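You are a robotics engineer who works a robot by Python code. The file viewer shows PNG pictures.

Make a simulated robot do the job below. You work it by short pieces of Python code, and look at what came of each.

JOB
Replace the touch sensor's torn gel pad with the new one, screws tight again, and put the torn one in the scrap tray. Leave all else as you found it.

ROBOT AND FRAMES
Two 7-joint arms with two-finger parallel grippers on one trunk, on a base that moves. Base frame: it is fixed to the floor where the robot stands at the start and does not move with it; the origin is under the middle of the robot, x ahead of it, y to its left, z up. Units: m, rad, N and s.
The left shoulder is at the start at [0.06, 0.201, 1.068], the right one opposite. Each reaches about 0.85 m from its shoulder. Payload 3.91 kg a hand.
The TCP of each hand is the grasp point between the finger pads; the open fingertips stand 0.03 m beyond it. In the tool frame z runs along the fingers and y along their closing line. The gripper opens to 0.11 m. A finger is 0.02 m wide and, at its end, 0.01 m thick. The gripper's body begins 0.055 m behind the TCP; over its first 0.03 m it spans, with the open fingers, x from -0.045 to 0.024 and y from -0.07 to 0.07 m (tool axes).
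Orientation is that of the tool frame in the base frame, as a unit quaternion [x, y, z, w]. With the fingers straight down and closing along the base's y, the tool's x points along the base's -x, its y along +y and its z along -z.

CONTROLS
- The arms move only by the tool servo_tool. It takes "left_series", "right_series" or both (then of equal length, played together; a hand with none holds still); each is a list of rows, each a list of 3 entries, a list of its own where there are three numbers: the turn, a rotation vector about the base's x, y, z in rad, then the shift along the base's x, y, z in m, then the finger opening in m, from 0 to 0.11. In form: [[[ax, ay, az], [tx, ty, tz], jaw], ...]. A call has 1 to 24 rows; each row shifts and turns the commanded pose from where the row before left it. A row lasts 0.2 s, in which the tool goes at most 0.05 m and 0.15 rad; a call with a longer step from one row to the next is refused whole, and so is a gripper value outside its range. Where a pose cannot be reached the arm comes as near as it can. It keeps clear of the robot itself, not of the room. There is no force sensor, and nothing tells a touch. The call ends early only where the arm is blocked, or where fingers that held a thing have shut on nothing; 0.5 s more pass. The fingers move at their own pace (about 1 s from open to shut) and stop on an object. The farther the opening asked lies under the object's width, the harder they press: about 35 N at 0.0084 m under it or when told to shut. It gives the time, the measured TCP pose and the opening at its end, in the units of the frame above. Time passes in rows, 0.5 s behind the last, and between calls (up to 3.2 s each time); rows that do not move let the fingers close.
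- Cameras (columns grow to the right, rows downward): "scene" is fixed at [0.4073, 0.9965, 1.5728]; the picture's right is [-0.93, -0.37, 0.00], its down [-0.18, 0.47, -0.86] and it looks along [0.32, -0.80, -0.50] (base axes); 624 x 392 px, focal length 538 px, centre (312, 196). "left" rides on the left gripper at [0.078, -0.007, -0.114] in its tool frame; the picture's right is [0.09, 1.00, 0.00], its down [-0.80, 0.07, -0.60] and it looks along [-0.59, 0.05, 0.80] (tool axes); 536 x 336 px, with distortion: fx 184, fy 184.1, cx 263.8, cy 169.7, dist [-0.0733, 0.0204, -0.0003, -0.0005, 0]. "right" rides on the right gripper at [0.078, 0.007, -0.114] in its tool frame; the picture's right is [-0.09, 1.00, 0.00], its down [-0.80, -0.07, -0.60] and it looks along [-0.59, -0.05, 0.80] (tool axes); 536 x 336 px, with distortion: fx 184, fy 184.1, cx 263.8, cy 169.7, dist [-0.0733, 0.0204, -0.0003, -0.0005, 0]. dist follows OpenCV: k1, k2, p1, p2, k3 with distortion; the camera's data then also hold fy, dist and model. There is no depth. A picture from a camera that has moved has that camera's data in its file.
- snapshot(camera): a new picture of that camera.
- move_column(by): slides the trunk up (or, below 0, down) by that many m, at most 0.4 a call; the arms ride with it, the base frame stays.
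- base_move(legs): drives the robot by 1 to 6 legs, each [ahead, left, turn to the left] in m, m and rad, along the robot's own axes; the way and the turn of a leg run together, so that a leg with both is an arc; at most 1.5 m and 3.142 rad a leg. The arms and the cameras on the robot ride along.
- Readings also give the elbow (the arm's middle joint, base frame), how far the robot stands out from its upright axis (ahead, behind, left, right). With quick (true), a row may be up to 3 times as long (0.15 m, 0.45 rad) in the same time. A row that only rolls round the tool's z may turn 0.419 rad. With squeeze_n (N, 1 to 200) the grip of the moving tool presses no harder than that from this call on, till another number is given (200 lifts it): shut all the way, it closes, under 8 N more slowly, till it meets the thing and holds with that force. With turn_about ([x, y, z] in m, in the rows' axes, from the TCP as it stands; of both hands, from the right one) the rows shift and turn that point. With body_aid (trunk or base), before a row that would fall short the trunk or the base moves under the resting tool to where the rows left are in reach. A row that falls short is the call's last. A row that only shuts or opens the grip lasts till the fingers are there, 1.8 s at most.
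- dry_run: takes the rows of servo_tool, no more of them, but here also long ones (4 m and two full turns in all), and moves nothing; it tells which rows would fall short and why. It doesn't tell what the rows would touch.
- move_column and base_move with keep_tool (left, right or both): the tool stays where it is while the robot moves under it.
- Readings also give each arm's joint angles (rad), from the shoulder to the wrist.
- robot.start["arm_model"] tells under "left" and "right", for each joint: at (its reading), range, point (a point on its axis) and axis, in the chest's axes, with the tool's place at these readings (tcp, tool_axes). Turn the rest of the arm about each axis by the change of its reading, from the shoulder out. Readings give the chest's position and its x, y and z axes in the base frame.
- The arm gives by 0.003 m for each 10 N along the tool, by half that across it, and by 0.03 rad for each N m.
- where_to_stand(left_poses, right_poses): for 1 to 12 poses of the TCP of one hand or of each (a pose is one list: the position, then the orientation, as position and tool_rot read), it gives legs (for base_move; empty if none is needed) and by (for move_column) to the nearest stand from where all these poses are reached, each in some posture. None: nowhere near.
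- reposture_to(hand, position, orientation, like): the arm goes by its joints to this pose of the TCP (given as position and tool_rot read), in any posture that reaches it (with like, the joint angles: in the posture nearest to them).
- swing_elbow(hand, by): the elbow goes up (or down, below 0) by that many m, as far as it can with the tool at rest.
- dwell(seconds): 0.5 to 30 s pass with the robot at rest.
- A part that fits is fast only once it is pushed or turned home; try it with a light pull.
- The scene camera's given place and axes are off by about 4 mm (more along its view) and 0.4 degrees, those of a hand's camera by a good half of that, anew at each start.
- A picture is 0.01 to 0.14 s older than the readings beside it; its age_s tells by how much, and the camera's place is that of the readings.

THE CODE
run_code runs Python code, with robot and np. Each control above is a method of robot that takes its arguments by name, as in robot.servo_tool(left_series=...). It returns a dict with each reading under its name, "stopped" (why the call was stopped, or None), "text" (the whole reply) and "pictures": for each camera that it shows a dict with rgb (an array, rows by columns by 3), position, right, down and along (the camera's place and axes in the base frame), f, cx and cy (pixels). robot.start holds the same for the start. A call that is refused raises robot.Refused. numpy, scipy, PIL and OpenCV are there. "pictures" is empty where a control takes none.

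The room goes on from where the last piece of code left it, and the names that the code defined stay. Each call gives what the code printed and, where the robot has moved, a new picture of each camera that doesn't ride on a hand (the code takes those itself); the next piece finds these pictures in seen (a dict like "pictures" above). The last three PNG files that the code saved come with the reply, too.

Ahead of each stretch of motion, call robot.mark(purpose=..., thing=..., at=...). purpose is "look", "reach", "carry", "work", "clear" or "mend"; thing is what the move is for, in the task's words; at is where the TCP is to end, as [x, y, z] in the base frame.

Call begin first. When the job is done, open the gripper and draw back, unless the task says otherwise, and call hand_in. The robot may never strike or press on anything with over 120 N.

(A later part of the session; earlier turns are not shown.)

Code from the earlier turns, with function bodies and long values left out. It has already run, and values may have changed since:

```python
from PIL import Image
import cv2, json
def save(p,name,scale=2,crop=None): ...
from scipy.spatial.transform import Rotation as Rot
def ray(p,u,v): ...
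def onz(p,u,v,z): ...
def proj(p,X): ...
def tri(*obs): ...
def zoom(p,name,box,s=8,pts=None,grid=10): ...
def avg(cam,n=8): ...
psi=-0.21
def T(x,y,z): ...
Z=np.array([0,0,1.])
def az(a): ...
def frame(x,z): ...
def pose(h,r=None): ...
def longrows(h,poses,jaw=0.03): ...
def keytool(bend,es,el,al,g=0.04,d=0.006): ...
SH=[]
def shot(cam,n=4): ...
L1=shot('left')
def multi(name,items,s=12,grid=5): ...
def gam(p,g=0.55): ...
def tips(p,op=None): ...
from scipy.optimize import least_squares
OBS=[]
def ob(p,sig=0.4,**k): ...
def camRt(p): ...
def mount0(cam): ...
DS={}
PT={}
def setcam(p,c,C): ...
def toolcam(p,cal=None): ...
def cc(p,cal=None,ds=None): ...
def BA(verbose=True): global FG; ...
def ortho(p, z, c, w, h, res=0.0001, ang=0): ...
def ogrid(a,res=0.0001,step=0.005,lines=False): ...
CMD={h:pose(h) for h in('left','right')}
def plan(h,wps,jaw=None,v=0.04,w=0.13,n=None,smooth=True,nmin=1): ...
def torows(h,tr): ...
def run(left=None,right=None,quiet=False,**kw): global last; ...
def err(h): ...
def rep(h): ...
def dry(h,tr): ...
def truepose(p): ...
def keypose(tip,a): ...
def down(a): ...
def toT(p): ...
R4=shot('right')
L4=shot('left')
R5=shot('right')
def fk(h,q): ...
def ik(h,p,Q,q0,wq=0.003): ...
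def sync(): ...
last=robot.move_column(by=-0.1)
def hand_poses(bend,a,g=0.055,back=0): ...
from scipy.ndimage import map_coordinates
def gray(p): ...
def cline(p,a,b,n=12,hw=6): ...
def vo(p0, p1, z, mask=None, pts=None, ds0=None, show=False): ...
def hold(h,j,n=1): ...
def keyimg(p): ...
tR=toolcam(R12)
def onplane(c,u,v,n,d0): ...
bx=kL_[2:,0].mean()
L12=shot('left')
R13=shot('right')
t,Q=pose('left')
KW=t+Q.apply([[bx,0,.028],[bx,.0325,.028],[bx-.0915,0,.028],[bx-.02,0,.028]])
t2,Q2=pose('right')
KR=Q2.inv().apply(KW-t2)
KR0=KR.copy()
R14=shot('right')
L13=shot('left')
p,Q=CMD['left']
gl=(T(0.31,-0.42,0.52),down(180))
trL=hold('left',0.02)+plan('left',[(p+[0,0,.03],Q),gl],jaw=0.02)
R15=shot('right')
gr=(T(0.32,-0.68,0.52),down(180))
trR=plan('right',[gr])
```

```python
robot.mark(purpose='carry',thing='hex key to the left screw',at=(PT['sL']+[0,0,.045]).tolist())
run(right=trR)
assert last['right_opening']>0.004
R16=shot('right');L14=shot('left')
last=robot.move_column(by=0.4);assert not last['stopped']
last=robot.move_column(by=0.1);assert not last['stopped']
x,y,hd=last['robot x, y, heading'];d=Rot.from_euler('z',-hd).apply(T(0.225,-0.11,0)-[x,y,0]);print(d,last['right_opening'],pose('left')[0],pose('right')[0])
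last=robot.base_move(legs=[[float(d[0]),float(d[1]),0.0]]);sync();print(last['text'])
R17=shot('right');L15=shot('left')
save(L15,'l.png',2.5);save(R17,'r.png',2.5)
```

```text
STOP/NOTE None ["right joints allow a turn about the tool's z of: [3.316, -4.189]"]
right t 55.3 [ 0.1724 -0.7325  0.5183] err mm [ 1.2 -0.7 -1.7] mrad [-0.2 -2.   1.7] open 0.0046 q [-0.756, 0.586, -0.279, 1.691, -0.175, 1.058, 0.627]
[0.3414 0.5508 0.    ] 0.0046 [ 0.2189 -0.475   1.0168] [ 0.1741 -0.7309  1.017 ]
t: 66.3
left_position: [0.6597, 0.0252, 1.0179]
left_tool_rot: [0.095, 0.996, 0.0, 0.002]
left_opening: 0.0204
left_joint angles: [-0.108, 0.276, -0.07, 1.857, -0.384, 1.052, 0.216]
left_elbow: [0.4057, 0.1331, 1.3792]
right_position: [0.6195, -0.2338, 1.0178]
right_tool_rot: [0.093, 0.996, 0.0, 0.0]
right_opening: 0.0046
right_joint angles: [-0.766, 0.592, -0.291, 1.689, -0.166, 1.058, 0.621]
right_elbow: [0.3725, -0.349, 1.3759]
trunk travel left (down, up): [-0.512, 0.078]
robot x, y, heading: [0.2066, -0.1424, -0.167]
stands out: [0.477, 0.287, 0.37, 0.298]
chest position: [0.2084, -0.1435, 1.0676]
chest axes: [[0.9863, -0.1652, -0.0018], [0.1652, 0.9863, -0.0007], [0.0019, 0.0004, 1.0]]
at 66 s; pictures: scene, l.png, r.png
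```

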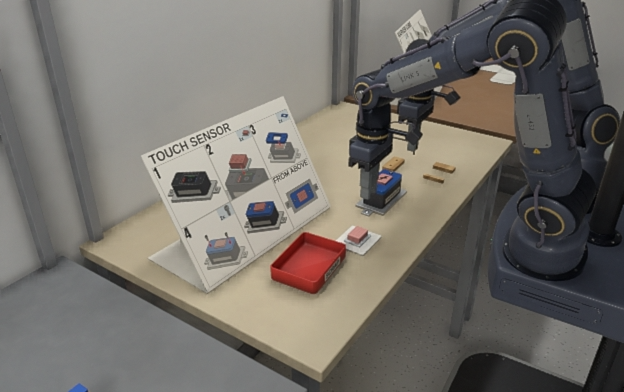

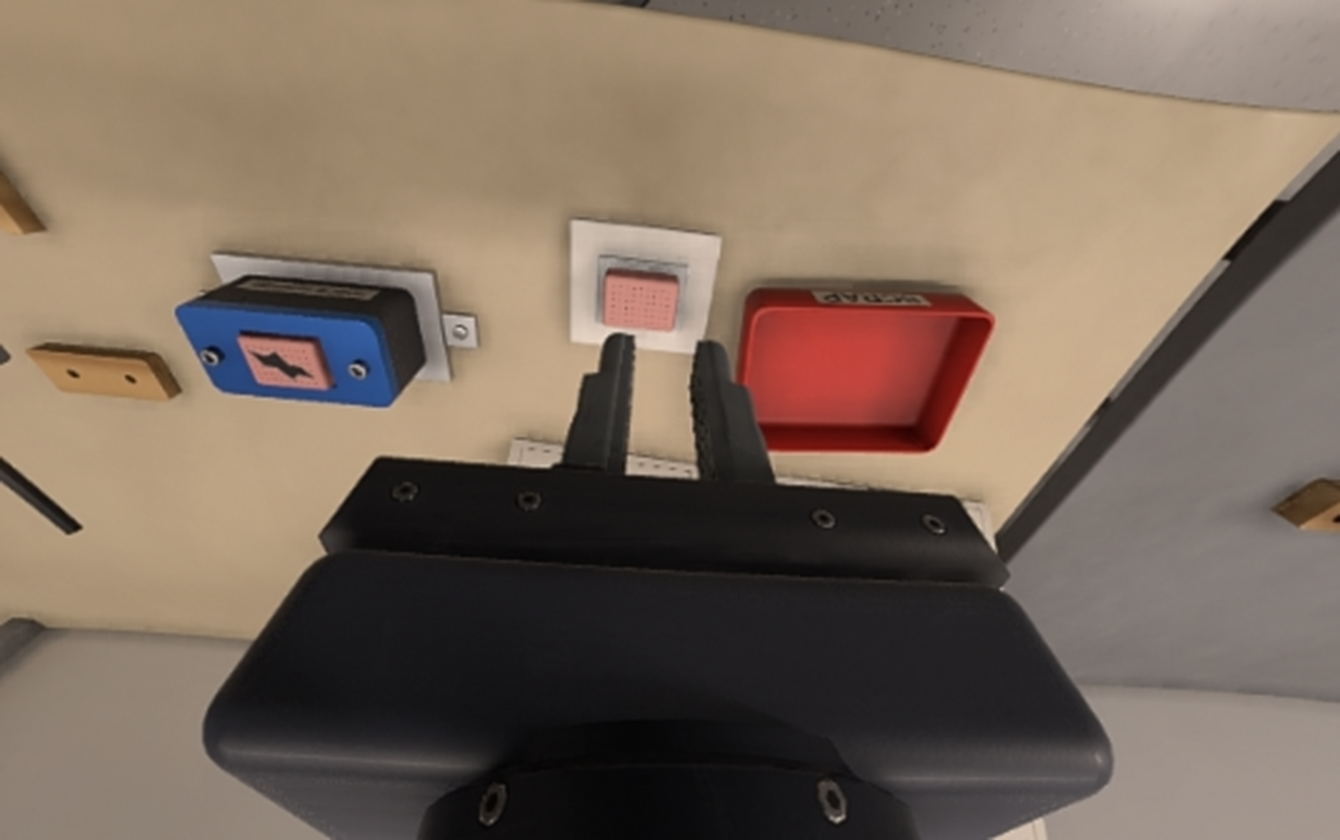

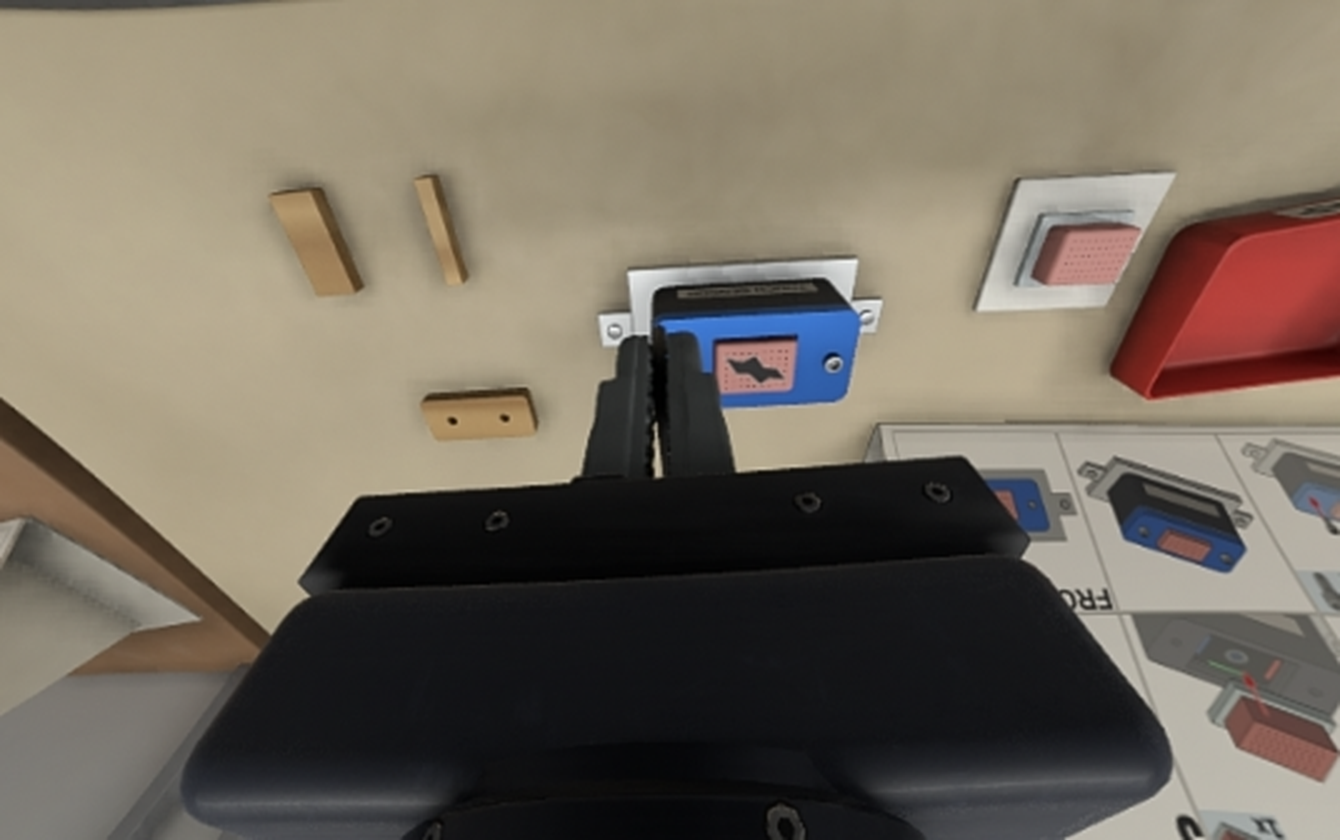

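```python
def crops(name,lst,r=10,s=12):
    items=[]
    for p,ns in lst:
        for n in ns:
            u=proj(cc(p),PT[n])[0]
            if not(3<u[0]<533 and 3<u[1]<333): continue
            b=np.round(u).astype(int);items.append((p,(b[0]-r,b[1]-r,b[0]+r+1,b[1]+r+1),[u]));print(p['id'],n,u.round(1),end='; ')
    print();multi(name,items,s)
PT['boltL']=PT['sL']+PT['sR']-PT['boltR'];PT['boltL'][2]=PT['boltR'][2]
crops('a.png',[(R4,['sL','sR','plNL','boltL']),(L4,['sL','sR','plNL','plNR','boltL']),(R5,['sL','sR','plNL','plNR','boltR','hR','r1NR','r1FL','r2NL'])])
crops('b.png',[(L15,['sL','sR','plNL','plNR','boltL','hR','hL']),(R17,['sL','plNL','plNR','boltL','boltR','hR','hL','r1NR','r1FL','r2NL','r2FL'])])
```

```text
9 sL [215.  102.4]; 9 sR [224.4 185.3]; 9 plNL [126.3  71.2]; 9 boltL [165.2  56. ]; 10 sL [116.5 111.4]; 10 plNL [171.9  49.9]; 10 plNR [ 6.9 32.6]; 10 boltL [191.6  94.7]; 12 sL [454.1 132. ]; 12 sR [393.6 136.3]; 12 plNL [452.9  90.7]; 12 plNR [362.2  97.2]; 12 boltR [349.5 121.8]; 12 hR [273.4 160.4]; 12 r1NR [224.8  64.3]; 12 r1FL [249.6 106.3]; 12 r2NL [296.6  57.3]; 
36 sL [140.7 148. ]; 36 sR [ 81.4 142.7]; 36 plNL [170.7 109. ]; 36 plNR [ 81.8 101.3]; 36 boltL [182.8 132.4]; 36 hR [ 26.8 149.3]; 36 hL [ 50.2 151.5]; 35 sL [333.5 145.9]; 35 plNL [343.1 103.4]; 35 plNR [250.3 108.9]; 35 boltL [346.3 126.9]; 35 boltR [245.5 132.6]; 35 hR [180.4 168.6]; 35 hL [201.4 167.5]; 35 r1NR [106.7  78.7]; 35 r1FL [141.9 117.8]; 35 r2NL [171.7  71.8]; 35 r2FL [184.6 114.1];
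at 66 s; pictures: a.png, b.png
```

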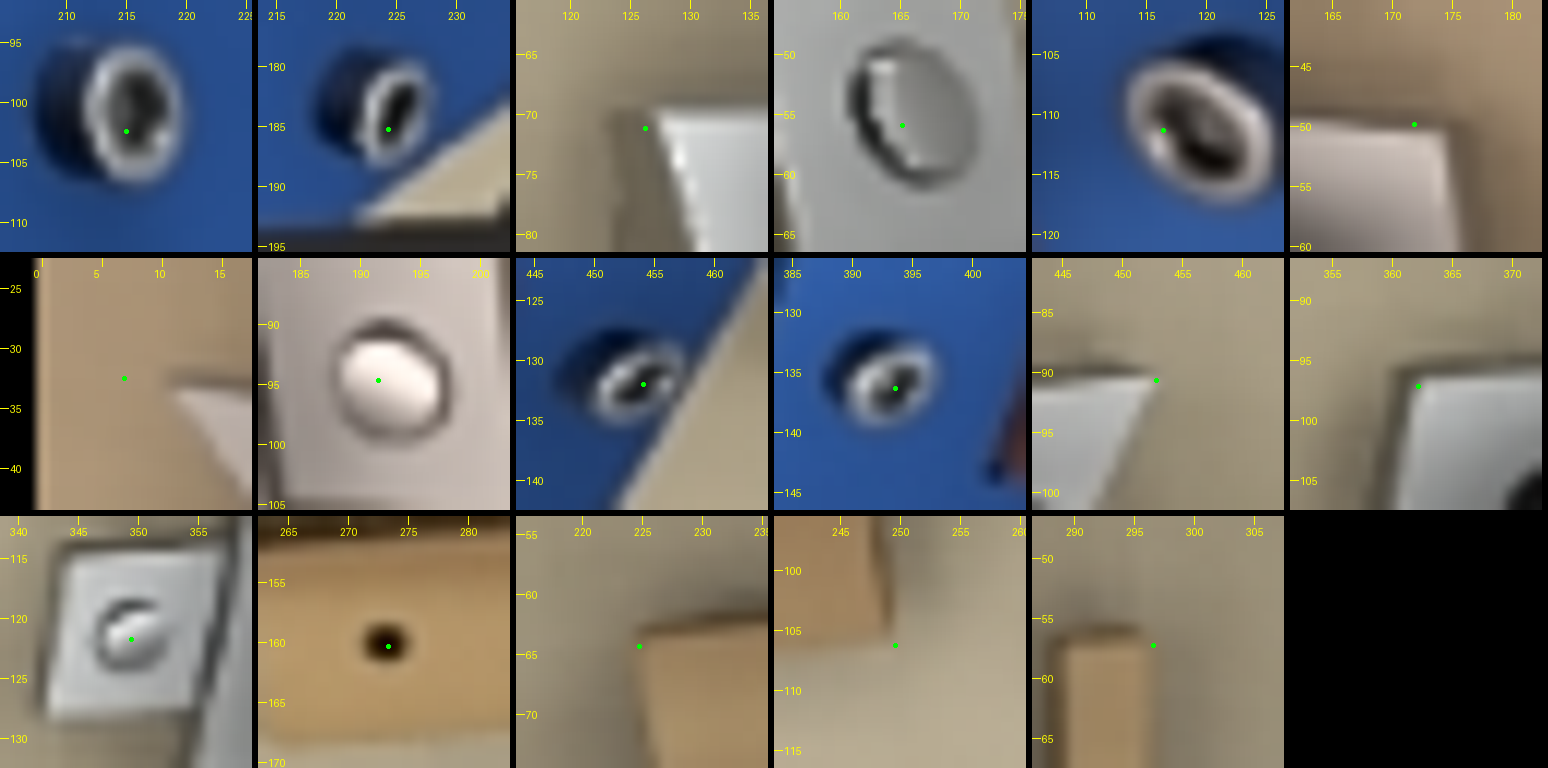

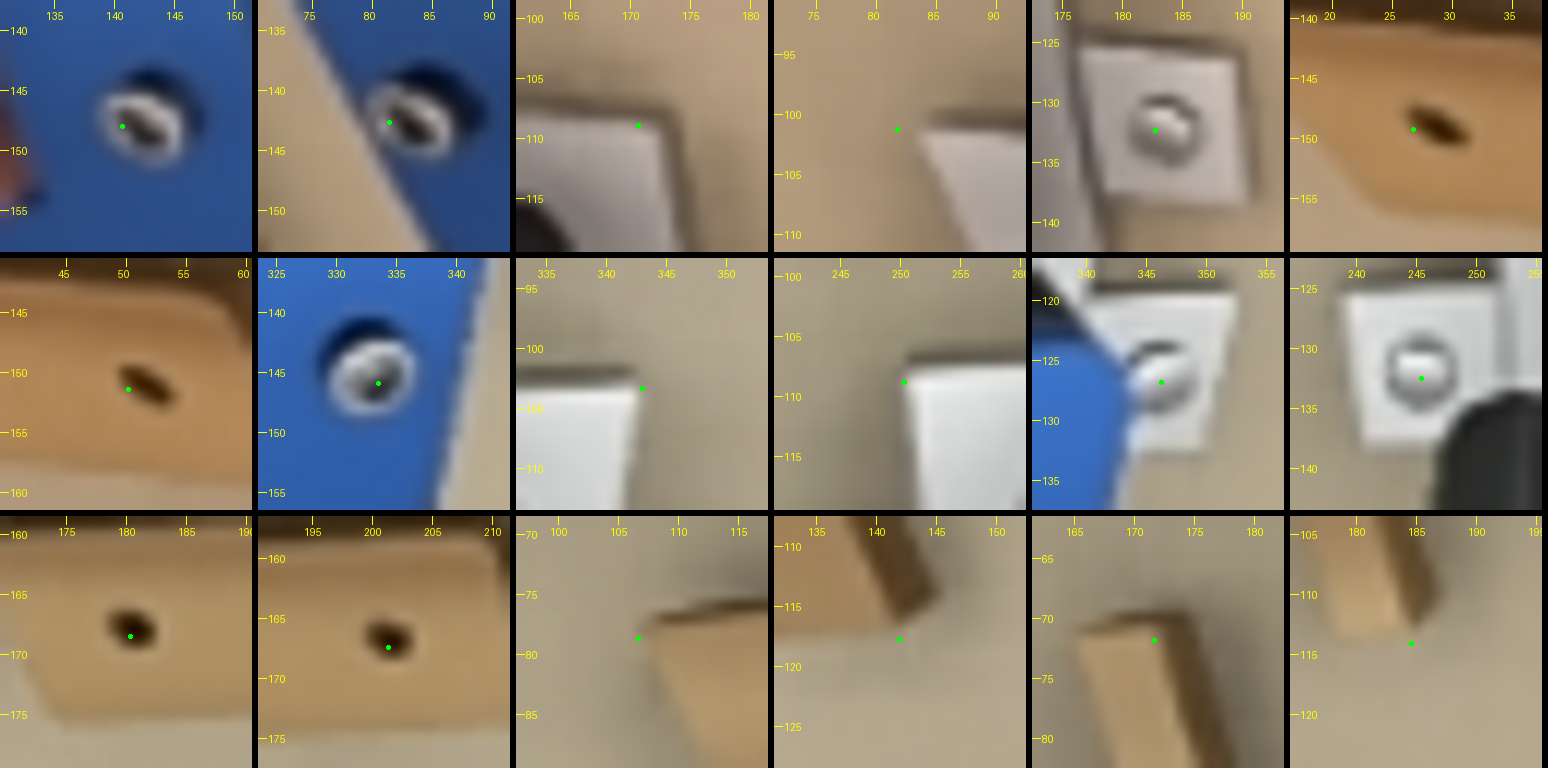

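```python
ob(R4,.3,sL=(215.6,101.1),sR=(225.0,184.0),plNL=(127.1,70.1))
ob(L4,.3,sL=(119.6,111.6),plNL=(174.4,50.5),plNR=(10.8,33.1))
ob(R5,.3,sL=(453.6,131.8),sR=(393.3,135.9),plNL=(452.7,90.2),plNR=(362.2,96.4),boltR=(349.6,121.5),hR=(273.2,160.0),r1NR=(224.6,63.3),r1FL=(249.2,105.9),r2NL=(295.9,56.4))
ob(L15,.3,sL=(142.4,148.2),sR=(83.3,142.7),plNL=(172.5,108.7),plNR=(83.6,101.0),hR=(28.9,149.1),hL=(51.8,151.2))
ob(R17,.3,sL=(333.0,145.3),plNL=(342.9,102.8),plNR=(250.4,108.1),boltR=(245.5,132.0),hR=(180.6,167.9),hL=(201.5,166.8),r1NR=(107.2,77.6),r1FL=(141.7,116.7),r2NL=(171.7,70.7),r2FL=(184.5,113.1))
SP,SR=0.001,0.0025
BA()
for n in ['sR','sL','r1NR','hR','hL','plNR','plNL','gNR','gFL']: print(n,PT[n],toT(PT[n]))
Image.fromarray(np.vstack([np.hstack([ogrid(ortho(cc(p),PT[n][2],PT[n],0.014,0.014,res=0.00004,ang=psi),0.00004,0.001) for p in ps]) for n,ps in(('sL',(L4,R4,R17,L1)),('sR',(L4,R4,R5,L1)))])).save('b.png')
```

```text
0 scene rms 0.28 ds [-0.  0. -0. -0.  0.  0.] [('gNR', [0.1, 0.8])]
1 left rms 0.20 ds [-1.1 -0.1  0.8 -0.5  0.5 -0. ] []
2 right rms 0.25 ds [ 1.4  1.1  0.2  0.3 -0.6  0.7] []
3 left rms 0.16 ds [ 0.5  0.2  0.7  0.5 -0.2  0.4] []
4 right rms 0.20 ds [-0.1  0.8 -0.  -0.3  0.9 -1. ] []
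5 right rms 0.10 ds [-0.3 -0.2 -0.7 -0.1  0.7  0.3] []
7 right rms 0.07 ds [-0.8 -0.6 -1.2  0.1  0.5 -0.6] []
9 right rms 0.08 ds [-0.9  0.1 -0.4  0.9  0.1 -0.8] []
10 left rms 0.06 ds [-0.  -0.6  0.4  0.1  0.4  0.5] []
12 right rms 0.12 ds [ 0.7  0.3 -0.1  0.2 -0.7  0.2] []
35 right rms 0.10 ds [ 0.9  0.4  0.9 -0.3 -0.   1.4] []
36 left rms 0.10 ds [ 0.  -0.8  0.2 -2.  -0.5 -0.1] []
{'left': array([ 0.8,  0. , -2.4,  0.1, -2.4, -1.4]), 'right': array([-0.8, -0.9,  0.8, -0.6, -0.3,  1.5]), 'scene': array([-0.3,  3.2, -2.8, -4.9,  1.5, -2.8])} [0.0096 0.0297 0.0003]
sR [ 0.6708 -0.2378  0.9126] [ 0.7056 -0.0927  0.9126]
sL [ 0.689  -0.1537  0.9126] [ 0.7059 -0.0067  0.9126]
r1NR [ 0.5264 -0.4344  0.8598] [ 0.6054 -0.3151  0.8598]
hR [ 0.6939 -0.4139  0.8605] [ 0.765  -0.2602  0.8605]
hL [ 0.7024 -0.3749  0.8605] [ 0.7651 -0.2202  0.8605]
plNR [ 0.6267 -0.2558  0.8552] [ 0.6662 -0.1196  0.8552]
plNL [ 0.656  -0.1193  0.8552] [0.6664 0.02   0.8552]
gNR [ 0.6596 -0.2137  0.912 ] [ 0.6897 -0.0715  0.912 ]
gFL [ 0.6995 -0.1775  0.9121] [ 0.7211 -0.0278  0.9121]
at 66 s; pictures: b.png
```

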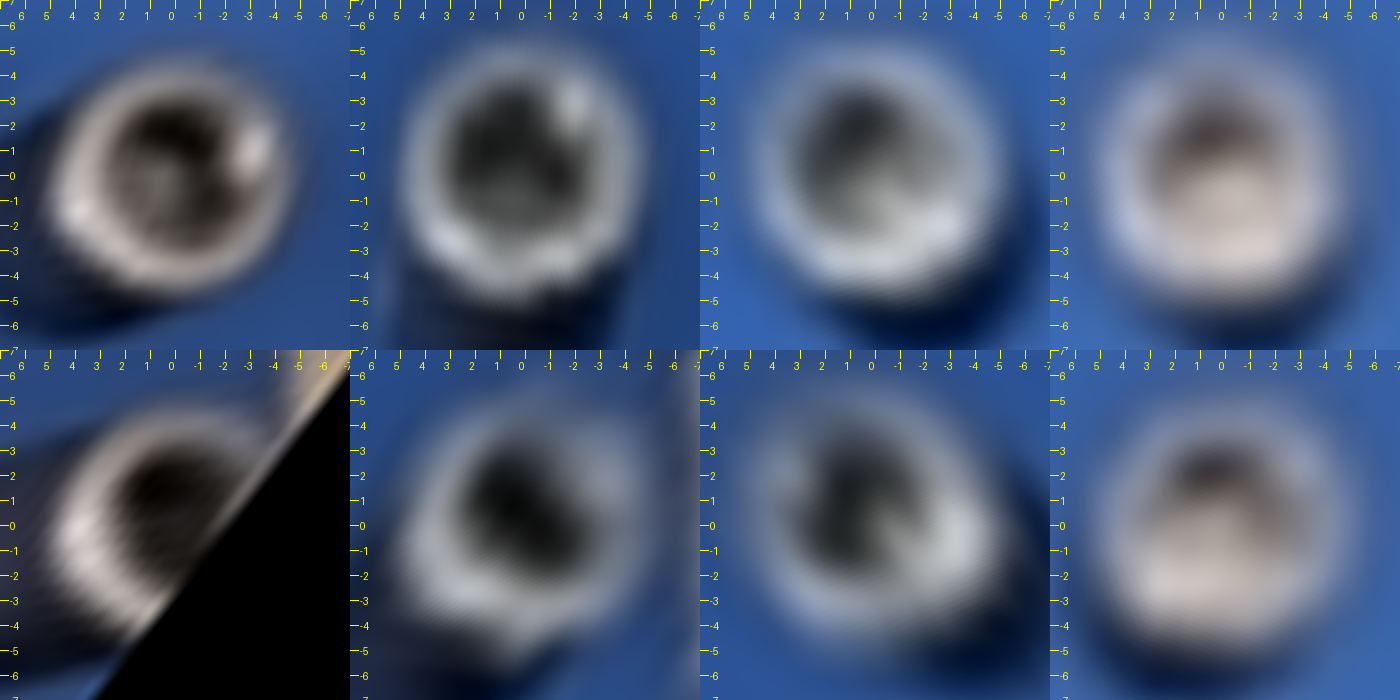

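```python
KT=np.array([0.0047,0,0.0432])
def kpose(tip,a): Q=down(a);return np.array(tip)-Q.apply(KT),Q
for h,p in(('left',L15),('right',R17)): CMD[h]=truepose(p)
g=kpose(PT['sL']+[0,0,.004],180);gl=(PT['sL']+T(0.025,0.175,0.018),down(180))
trR=plan('right',[(g[0]+[0,0,.01],g[1]),g],v=0.025);trL=plan('left',[gl],n=len(trR))
print(robot.dry_run(left_series=torows('left',trL),right_series=torows('right',trR))['text'])
robot.mark(purpose='carry',thing='hex key to the left screw',at=g[0].tolist())
run(left=trL,right=trR)
R18=shot('right',8);L16=shot('left',8)
def kview(R_,L_,n,name='a.png',s=14):
    t,Q=R_['R'];tip=t+Q.apply(KT);it=[]
    for p in(R_,L_):
        u=proj(cc(p),np.array([PT[n],tip]));b=u[0].round().astype(int);it.append((gam(p,.7),(b[0]-27,b[1]-27,b[0]+27,b[1]+27),u))
    multi(name,it,s)
kview(R18,L16,'sL');save(L16,'l.png',2);save(R18,'r.png',2)
```

```text
every row is in reach
STOP/NOTE None ["left joints allow a turn about the tool's z of: [3.491, -3.665]", "right joints allow a turn about the tool's z of: [2.967, -4.189]"]
left t 68.8 [0.7481 0.0123 0.9322] err mm [-1.8  0.1  1.6] mrad [-4.   0.4  1.7] open 0.0204 q [-0.024, 0.639, -0.084, 1.597, -0.377, 0.929, 0.148]
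right t 68.8 [ 0.6949 -0.1526  0.9589] err mm [ 1.3  2.1 -0.9] mrad [-4.   0.4 -2.5] open 0.0046 q [-0.749, 0.955, -0.246, 1.337, -0.106, 1.063, 0.691]
at 69 s; pictures: scene, a.png, l.png, r.png
```

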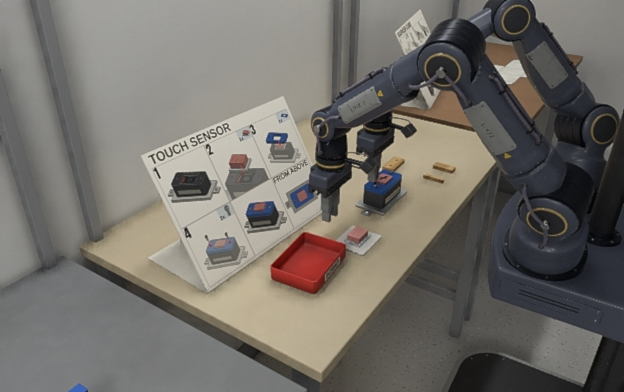

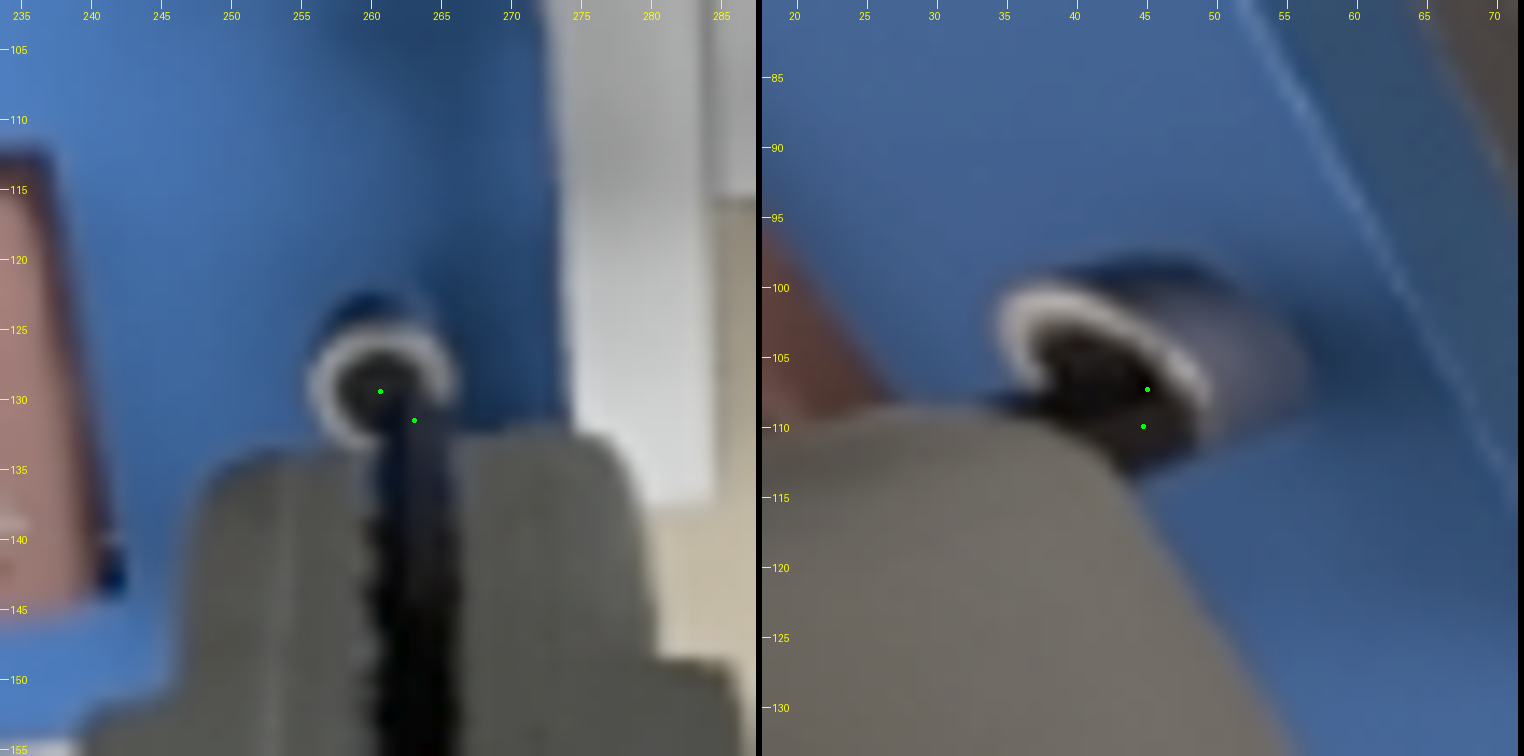

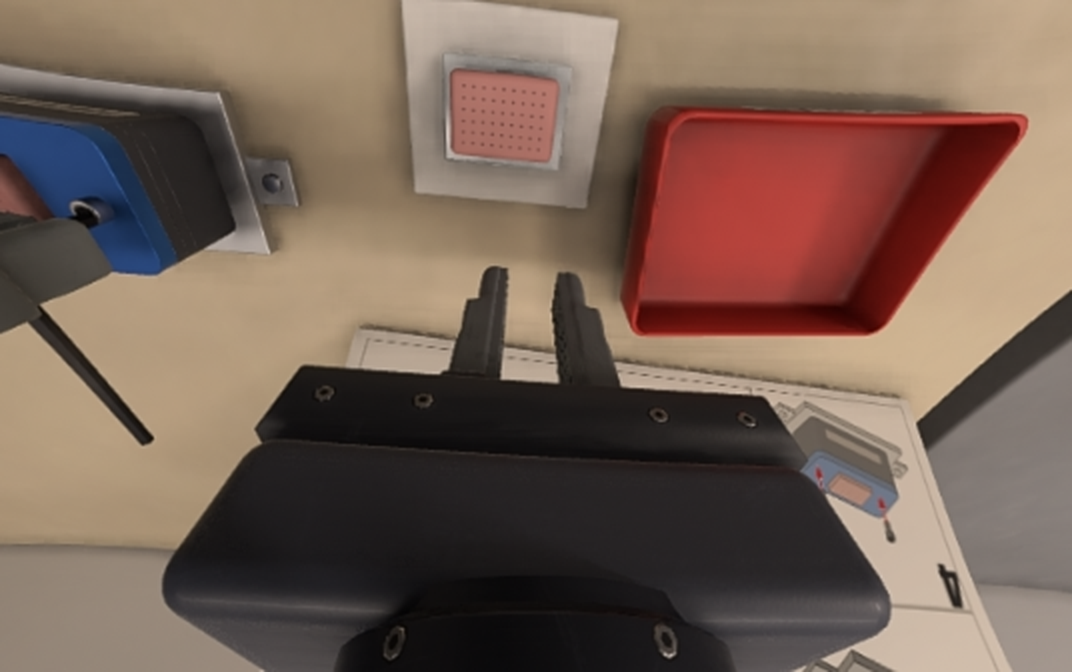

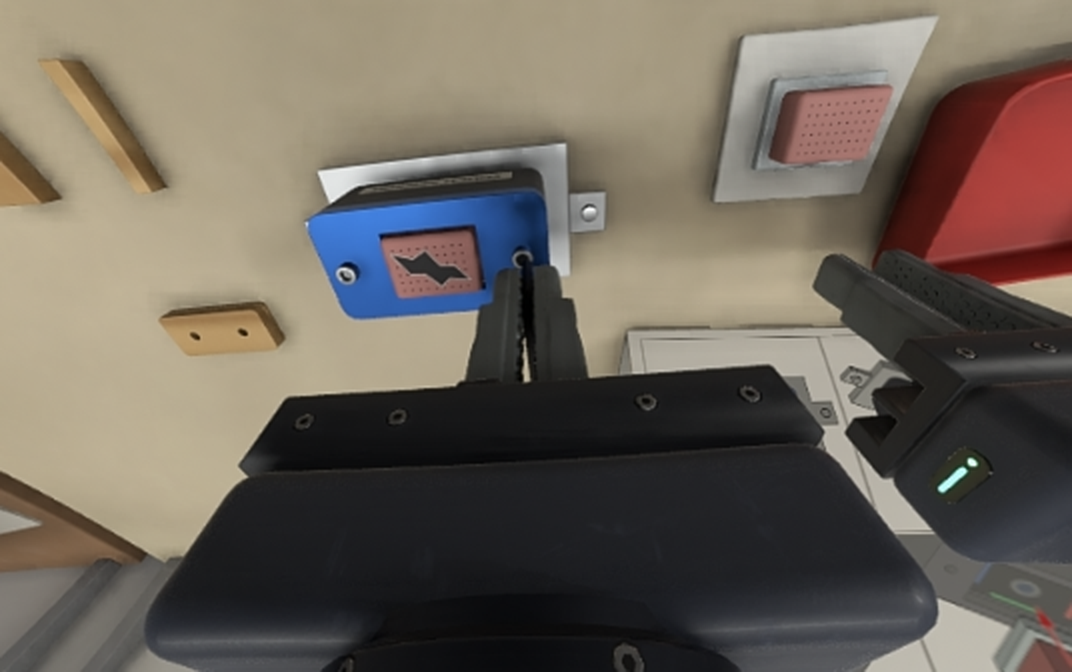

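```python
def rays(c,uv):
    K=np.array([[c['f'],0,c['cx']],[0,c['fy'],c['cy']],[0,0,1]])
    xy=cv2.undistortPointsIter(np.array(uv,float).reshape(-1,1,2),K,np.array(c['dist']),None,None,(3,30,1e-8))[:,0]
    return xy[:,:1]*c['right']+xy[:,1:]*c['down']+c['along']
def selfmask(p):
    m=np.ones((336,536),np.uint8);c=toolcam(p);op=p['open'][p['cam']=='right']
    body=np.array([(127,214),(151,182),(385,197),(405,230),(446,305),(425,336),(150,336),(80,292),(128,223)]) if p['cam']=='left' else np.array([(118,232),(142,197),(386,181),(413,215),(412,226),(470,305),(430,336),(90,336),(71,315)])
    cv2.fillPoly(m,[body.astype(np.int32)],0)
    for s in(-1,1):
        for z0,z1,th,hw in((.03,.004,.0105,.0105),(.004,-.05,.018,.012),(-.045,-.07,.02,.024)):
            X=np.array([[x,s*(op/2+y),z] for x in(-hw,hw) for y in(0,th) for z in(z0,z1)])
            cv2.fillConvexPoly(m,cv2.convexHull(proj(c,X).round().astype(np.int32)),0)
    m[:1]=0;m[:,:1]=0;m[:,-1:]=0
    return cv2.erode(m,np.ones((3,3),np.uint8))
def track(p,n,ds=None,r=6,sr=5,refs=None):
    c=cc(p,ds=ds);X=PT[n]
    if (X-c['position'])@c['along']<.03: return None
    u=proj(c,X)[0];b=u.round().astype(int)
    if not(r+sr<b[0]<535-r-sr and r+sr<b[1]<335-r-sr): return None
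    if 'mask' not in p: p['mask']=selfmask(p)
    if p['mask'][b[1]-r:b[1]+r+1,b[0]-r:b[0]+r+1].min()==0: return None
    def vd(c): d=c['position']-X;return d[:2]/d[2]
    cand=[o for o in OBS if o[1]==n and SH[o[0]]['cam']!='scene' and o[0]!=p['id'] and o[0]>2 and (refs is None or o[0] in refs)]
    if not cand: return None
    cand.sort(key=lambda o:np.linalg.norm(vd(cc(SH[o[0]]))-vd(c))+np.linalg.norm(cc(SH[o[0]])['position']-X)*.5)
    best=None
    for o in cand[:2]:
        q=cc(SH[o[0]]);jj,ii=np.meshgrid(np.arange(-r,r+1),np.arange(-r,r+1));uv=np.stack([jj.ravel()+u[0],ii.ravel()+u[1]],1)
        d=rays(c,uv);W=c['position']+d*((X[2]-c['position'][2])/d[:,2:]);w=proj(q,W)+(np.array(o[2:4])-proj(q,X)[0])
        tm=np.stack([map_coordinates(q['rgb'][...,k].astype(np.float32),[w[:,1],w[:,0]],order=1) for k in range(3)],1).reshape(2*r+1,2*r+1,3).astype(np.float32)
        win=p['rgb'][b[1]-r-sr:b[1]+r+sr+1,b[0]-r-sr:b[0]+r+sr+1].astype(np.float32)
        res=cv2.matchTemplate(win,tm,cv2.TM_CCOEFF_NORMED);i,j=np.unravel_index(res.argmax(),res.shape)
        if not(0<i<2*sr and 0<j<2*sr): continue
        t0=tm-tm.mean((0,1));t0/=np.linalg.norm(t0)
        def f(x):
            a=cv2.getRectSubPix(win,(2*r+1,2*r+1),(float(r+x[0]),float(r+x[1])));a=a-a.mean((0,1));return (a/np.linalg.norm(a)-t0).ravel().astype(float)
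        x=np.array([j,i],float)
        for it in range(6):
            J=np.stack([(f(x+e*.3)-f(x-e*.3))/.6 for e in np.eye(2)],1);x-=np.clip(np.linalg.lstsq(J,f(x),rcond=None)[0],-.5,.5)
        sc=1-.5*(f(x)**2).sum()
        if best is None or sc>best[1]: best=(b+x-sr,sc)
    return best
STATIC=['plNR','plNL','boltR','tabNR','r2NR','r2NL','r2FL','r1NR','r1NL','r1FL','hR','hL','sL','sR','gNR','gNL','gFR','gFL']
def locate(p,names=None,add=False,th=.9,verbose=True,refs=None):
    names=names or STATIC;m={}
    for n in names:
        k=track(p,n,ds=np.zeros(6),refs=refs)
        if k and k[1]>th: m[n]=k
    X=np.array([PT[n] for n in m]);U=np.array([m[n][0] for n in m])
    f=lambda x:np.concatenate([x[:3]/SP/1.5,x[3:]/SR,(proj(cc(p,ds=x),X)-U).ravel()/.25])
    s=least_squares(f,np.zeros(6),x_scale=1e-3,loss='soft_l1',f_scale=1.5);DS[p['id']]=s.x;e=s.fun[6:].reshape(-1,2)*.25
    if verbose: print(p['id'],p['cam'],'n',len(m),'med',np.median(abs(e)).round(2),'ds',(s.x*1000).round(1),'bad',[n for n,k in zip(m,e) if abs(k).max()>.8])
    if add:
        have={o[1] for o in OBS if o[0]==p['id']}
        for n,k in zip(m,e):
            if n not in have and abs(k).max()<1.2: OBS.append((p['id'],n,*m[n][0],.3))
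    return truepose(p)
locate(R18,add=True)
zoom(R18,'a.png',(70,55,320,185),6);zoom(L16,'b.png',(90,0,320,140),6)
```

```text
37 right n 8 med 0.26 ds [-0.2  0.2  0.5 -0.6  0.9  0.8] bad ['r1FL', 'gNR', 'gNL']
at 69 s; pictures: a.png, b.png
```

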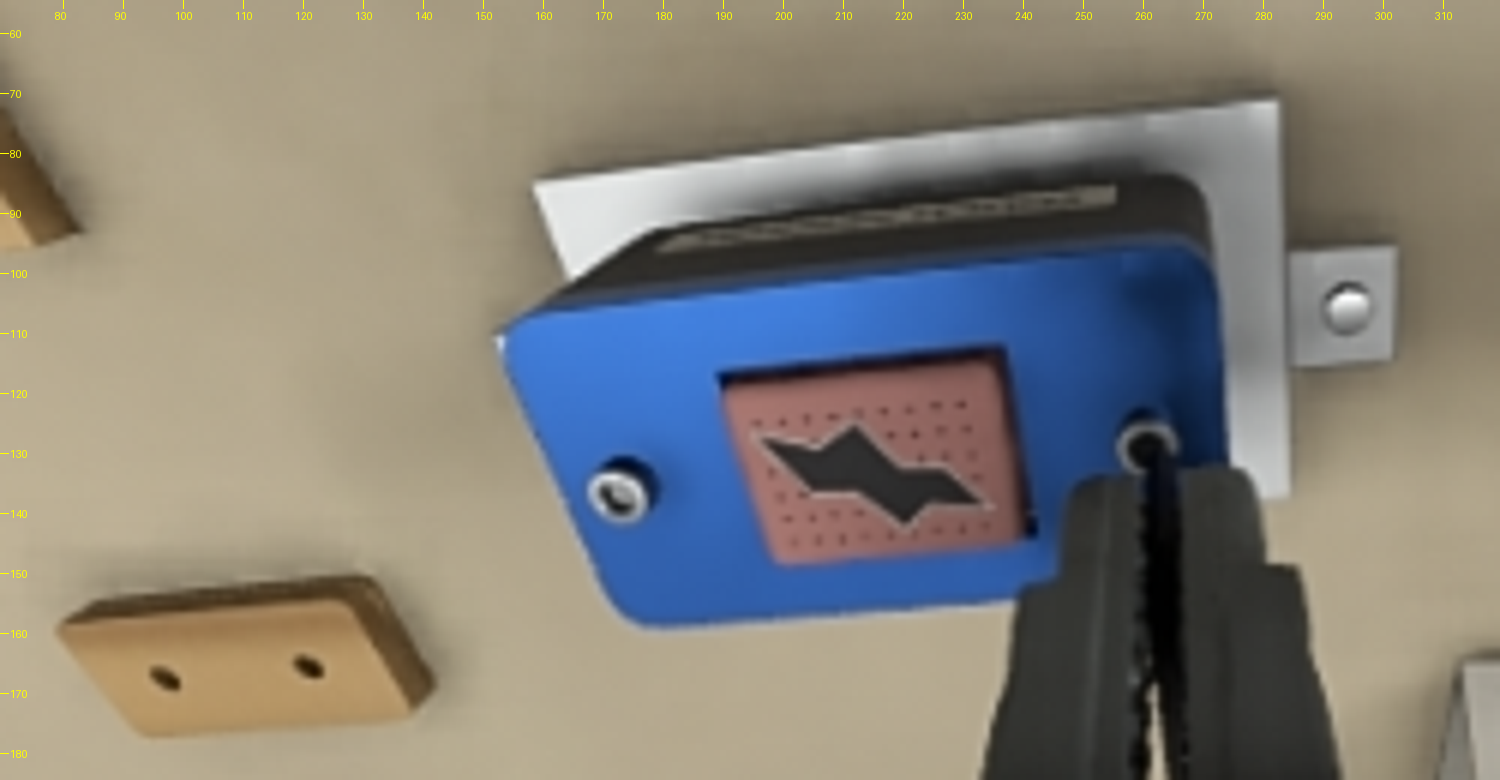

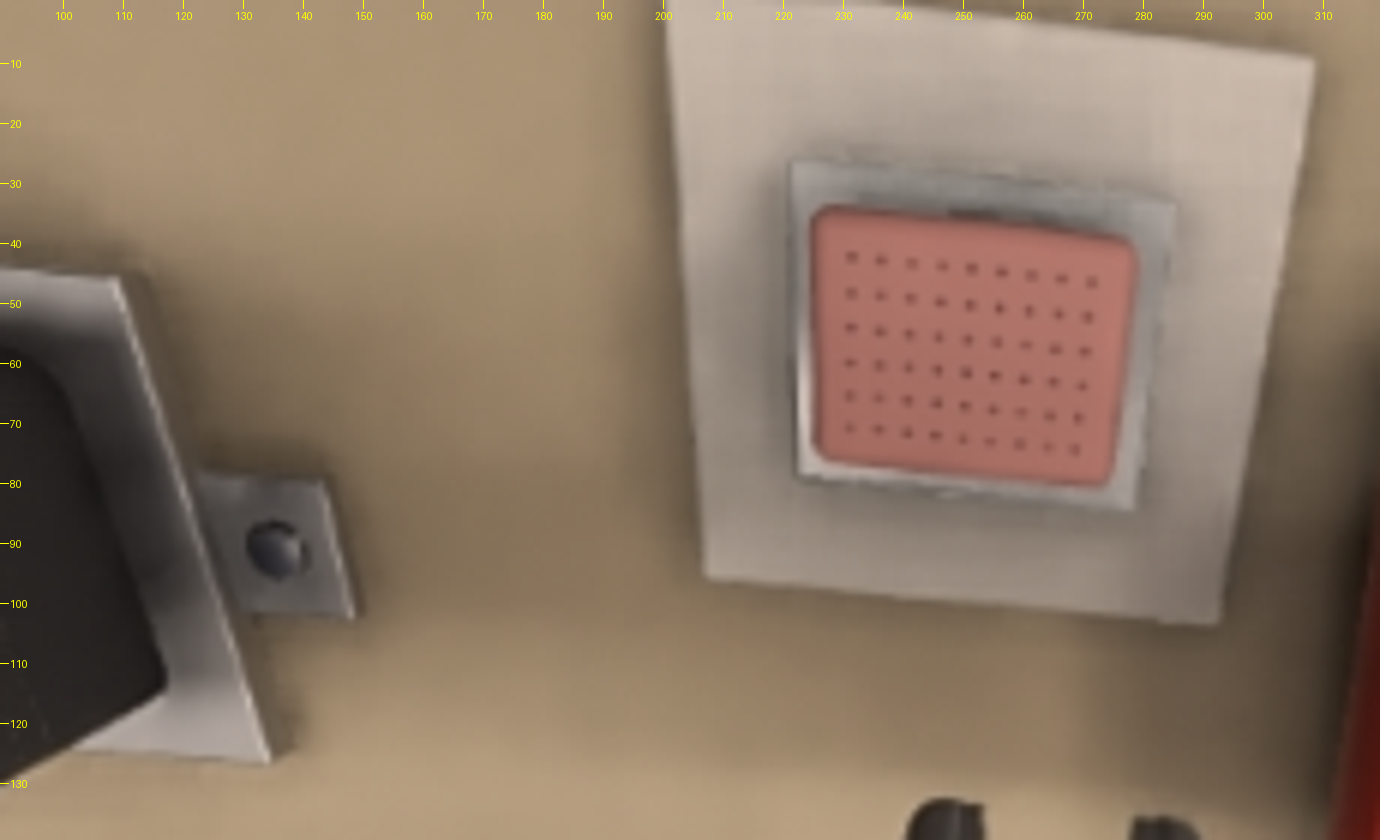

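```python
OBS[:]=[o for o in OBS if not(o[1] in('gNR','gNL','gFR','gFL')) and o[0]!=R18['id']]
c=cc(R18)
PT['plFL']=onz(c,284.5,137.2,.8552);PT['tbNL']=onz(c,302.5,95.3,.853);PT['tbFL']=onz(c,301.6,114.3,.853)
c=cc(L1)
for n,u in dict(shNR=(351.7,88.5),shNL=(404,96),shFR=(335.5,134.8),shFL=(381,140.3)).items(): PT[n]=onz(c,*u,.851);ob(L1,.3,**{n:u})
ob(L1,.3,tbNL=(301.4,125.1),tbFL=(298.9,137.2),plFL=(284.4,150.2))
crops('a.png',[(R18,['plNR','plNL','plFL','tbNL','tbFL','shNR','shNL','shFR','shFL','sR','hR','hL','r2FL']),(L16,['plNL','plFL','tbNL','tbFL','shNL','shFR','shFL'])],r=8,s=12)
crops('b.png',[(L4,['plFL','tbNL','tbFL','shNR','shNL','shFR','shFL']),(R4,['tbNL','tbFL','plFL']),(R17,['shNR','shNL','shFR','shFL']),(L15,['shNR','shNL','shFR','plFL'])],r=8,s=12)
```

```text
37 plNR [158.8  85.4]; 37 plNL [282.6  71.3]; 37 plFL [284.5 137.2]; 37 tbNL [302.5  95.3]; 37 tbFL [301.6 114.3]; 37 shNR [370.4  18.9]; 37 shNL [468.3   7.7]; 37 shFR [355.6 101.3]; 37 shFL [428.2  97. ]; 37 sR [173.3 137.4]; 37 hR [ 97.8 167.6]; 37 hL [121.5 165.7]; 37 r2FL [76.4 95.8]; 38 plNL [110.6  47. ]; 38 plFL [135.8 126.8]; 38 tbNL [144.   80.5]; 38 tbFL [149.2 103. ]; 38 shNL [311.1  11. ]; 38 shFR [209.1  97.1]; 38 shFL [293.2 105.3]; 
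10 plFL [185.8 129.8]; 10 tbNL [201.9  83.7]; 10 tbFL [203.3 106.1]; 10 shNR [274.5   5.5]; 10 shNL [377.3  19.9]; 10 shFR [265.1 101. ]; 10 shFL [345.8 110.2]; 9 tbNL [151.1  42.2]; 9 tbFL [173.6  45.4]; 9 plFL [200.4  70.1]; 35 shNR [407.   71.3]; 35 shNL [470.3  67.7]; 35 shFR [389.3 124.1]; 35 shFL [440.6 122.1]; 36 shNR [228.9  86.9]; 36 shNL [289.9  93.6]; 36 shFR [228.7 136. ]; 36 plFL [179.8 152. ];
at 69 s; pictures: a.png, b.png
```

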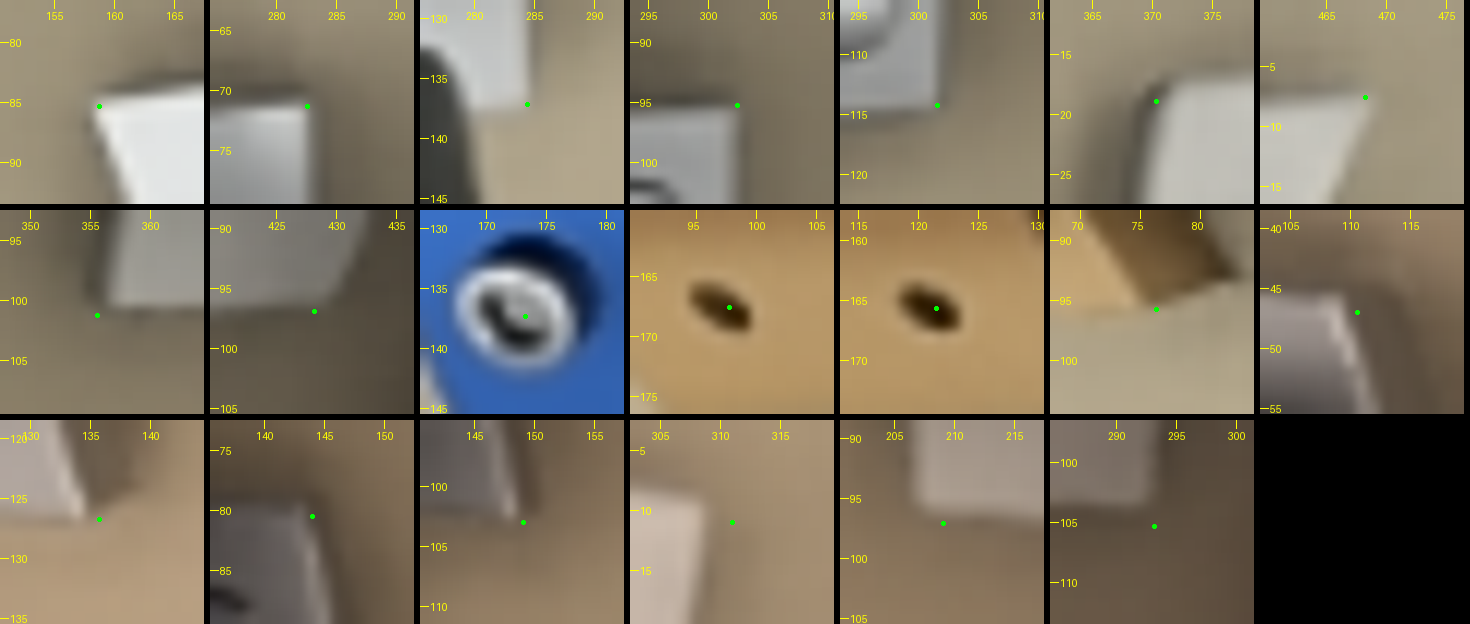

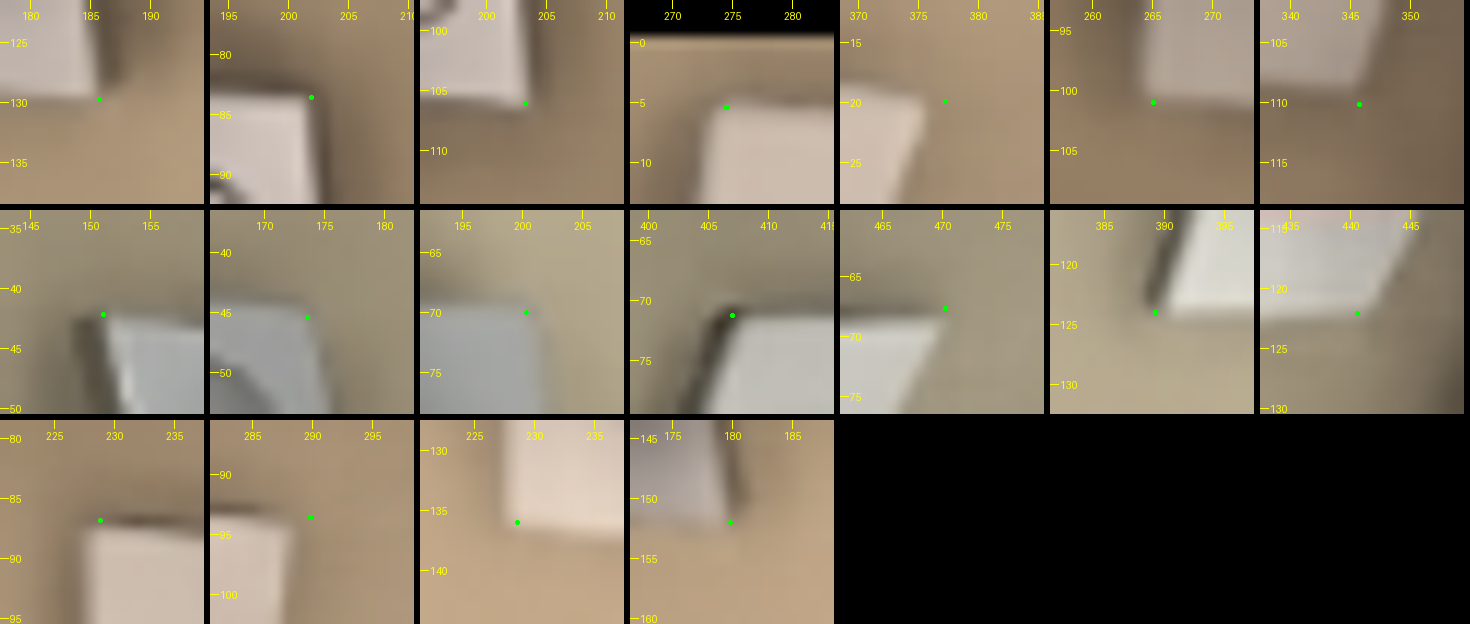

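```python
ob(R18,.3,plNR=(158.1,84.8),plNL=(282.8,70.9),plFL=(284.6,137.3),tbNL=(302.4,95.3),tbFL=(301.6,114.3),shNR=(371.3,18.3),shNL=(469.3,7.2),shFR=(356.4,100.5),shFL=(429.1,96.3),sR=(172.6,136.9),hR=(97.1,167.6),hL=(121.1,165.6),r2FL=(75.8,95.6),sL=(260.8,128.9))
ob(L16,.3,plNL=(109.2,45.4),plFL=(134.8,126.8),tbNL=(143.8,79.5),tbFL=(148.8,102.7),shNL=(308.8,9.2),shFR=(206.9,95.7),shFL=(292.9,103.7),sL=(42.0,105.9))
ob(L4,.3,plFL=(185.7,129.7),tbNL=(201.4,83.7),tbFL=(203.6,106.6),shNR=(273.1,5.0),shNL=(376,19.7),shFR=(264.1,100.6),shFL=(345.7,109.2))
ob(R4,.3,tbNL=(151.1,42.1),tbFL=(173.6,44.4),plFL=(201.1,69.5))
ob(R17,.3,shNR=(407.8,71.4),shNL=(470.4,68),shFR=(389.9,124.5),shFL=(441.2,122.4))
ob(L15,.3,shNR=(227.7,87.1),shNL=(288.6,93.6),shFR=(227.6,136.5),plFL=(179.6,152.6))
SAMEZ=[['sR','sL'],['plNR','plNL','plFL'],['r2NR','r2NL','r2FL','r1NR','r1NL','r1FL'],['kS','kL'],['hR','hL'],['shNR','shNL','shFR','shFL'],['tbNL','tbFL','tabNR']]
BA()
STATIC=['plNR','plNL','plFL','tbNL','tbFL','boltR','tabNR','r2NR','r2NL','r2FL','r1NR','r1NL','r1FL','hR','hL','shNR','shNL','shFR','shFL','sR','sL']
for n in STATIC: print(n,toT(PT[n]))
t,Q=truepose(R18);print('screw in tool',Q.inv().apply(PT['sL']-t),Q.apply(Z))
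print('tip in L16',proj(cc(L16),t+Q.apply(KT)), 'long end',proj(cc(L16),t+Q.apply(KT+[-.0915,0,-.0325])))
hx=lambda z:np.array([KT+[.0029*np.cos(a),.0029*np.sin(a),z] for a in np.arange(6)*np.pi/3])
multi('a.png',[(gam(R18,.5),(248,116,278,146),proj(tR,hx(0))),(gam(L16,.5),(28,94,58,124),proj(cc(L16),t+Q.apply(hx(0)))),(gam(L16,.5),(58,205,88,235),proj(cc(L16),t+Q.apply(KT+[-.0915,0,-.0325])))],17)
```

```text
0 scene rms 0.18 ds [-0. -0. -0.  0.  0. -0.] []
1 left rms 0.20 ds [-1.2 -0.5  0.8 -0.6  0.2 -0.2] []
2 right rms 0.25 ds [ 1.2  0.9  0.1  0.3 -0.4  0.7] []
3 left rms 0.18 ds [ 0.4  0.2  0.6  0.  -0.2  0.4] []
4 right rms 0.19 ds [-0.   0.9 -0.2 -0.6  0.7 -0.8] []
5 right rms 0.10 ds [-0.3 -0.2 -0.6 -0.2  0.5  0.2] []
7 right rms 0.09 ds [-0.9 -0.6 -1.1  0.1  0.3 -0.6] []
9 right rms 0.18 ds [-0.9  0.  -0.5  0.1  0.9 -2.1] []
10 left rms 0.18 ds [-0.3 -0.4  1.  -0.4 -0.8  0.3] []
12 right rms 0.12 ds [ 0.7  0.4 -0.2  0.4 -0.7  0.2] []
35 right rms 0.16 ds [ 0.7  0.4  0.7 -0.2  0.4  1.4] []
36 left rms 0.20 ds [-0.2 -0.7  0.4 -2.2 -0.  -0.5] []
37 right rms 0.15 ds [-0.  -0.2  0.1  0.9  0.4  1.3] []
38 left rms 0.24 ds [ 0.9  0.  -0.4  1.6  0.8  1. ] []
{'left': array([ 0.8, -0.1, -2.4, -0.1, -1.6, -1.4]), 'right': array([-0.6, -1. ,  1. , -2.2,  0.5,  0.7]), 'scene': array([-0.2,  1.9, -1.3, -5.6,  1.3, -1.6])} [0.0096 0.0296 0.0003]
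plNR [ 0.6661 -0.1196  0.8555]
plNL [0.6662 0.0199 0.8554]
plFL [0.7453 0.0196 0.8556]
tbNL [0.6943 0.0419 0.8524]
tbFL [0.7173 0.0419 0.8524]
boltR [ 0.7052 -0.1318  0.8544]
tabNR [ 0.6941 -0.1413  0.8524]
r2NR [ 0.606  -0.2294  0.8598]
r2NL [ 0.6059 -0.2201  0.8597]
r2FL [ 0.6651 -0.2201  0.8599]
r1NR [ 0.6056 -0.3151  0.8597]
r1NL [ 0.6056 -0.2897  0.8598]
r1FL [ 0.6649 -0.2897  0.8599]
hR [ 0.7649 -0.26    0.8607]
hL [ 0.765  -0.22    0.8607]
shNR [0.6265 0.1061 0.8535]
shNL [0.6265 0.1951 0.8535]
shFR [0.7052 0.106  0.8536]
shFL [0.7057 0.1949 0.8534]
sR [ 0.7053 -0.0928  0.9128]
sL [ 0.7055 -0.0068  0.9129]
screw in tool [ 0.0059 -0.0021  0.0461] [-0.0008 -0.0031 -1.    ]
tip in L16 [[ 42.3009 108.8586]] long end [[ 71.2061 219.7284]]
at 69 s; pictures: a.png
```

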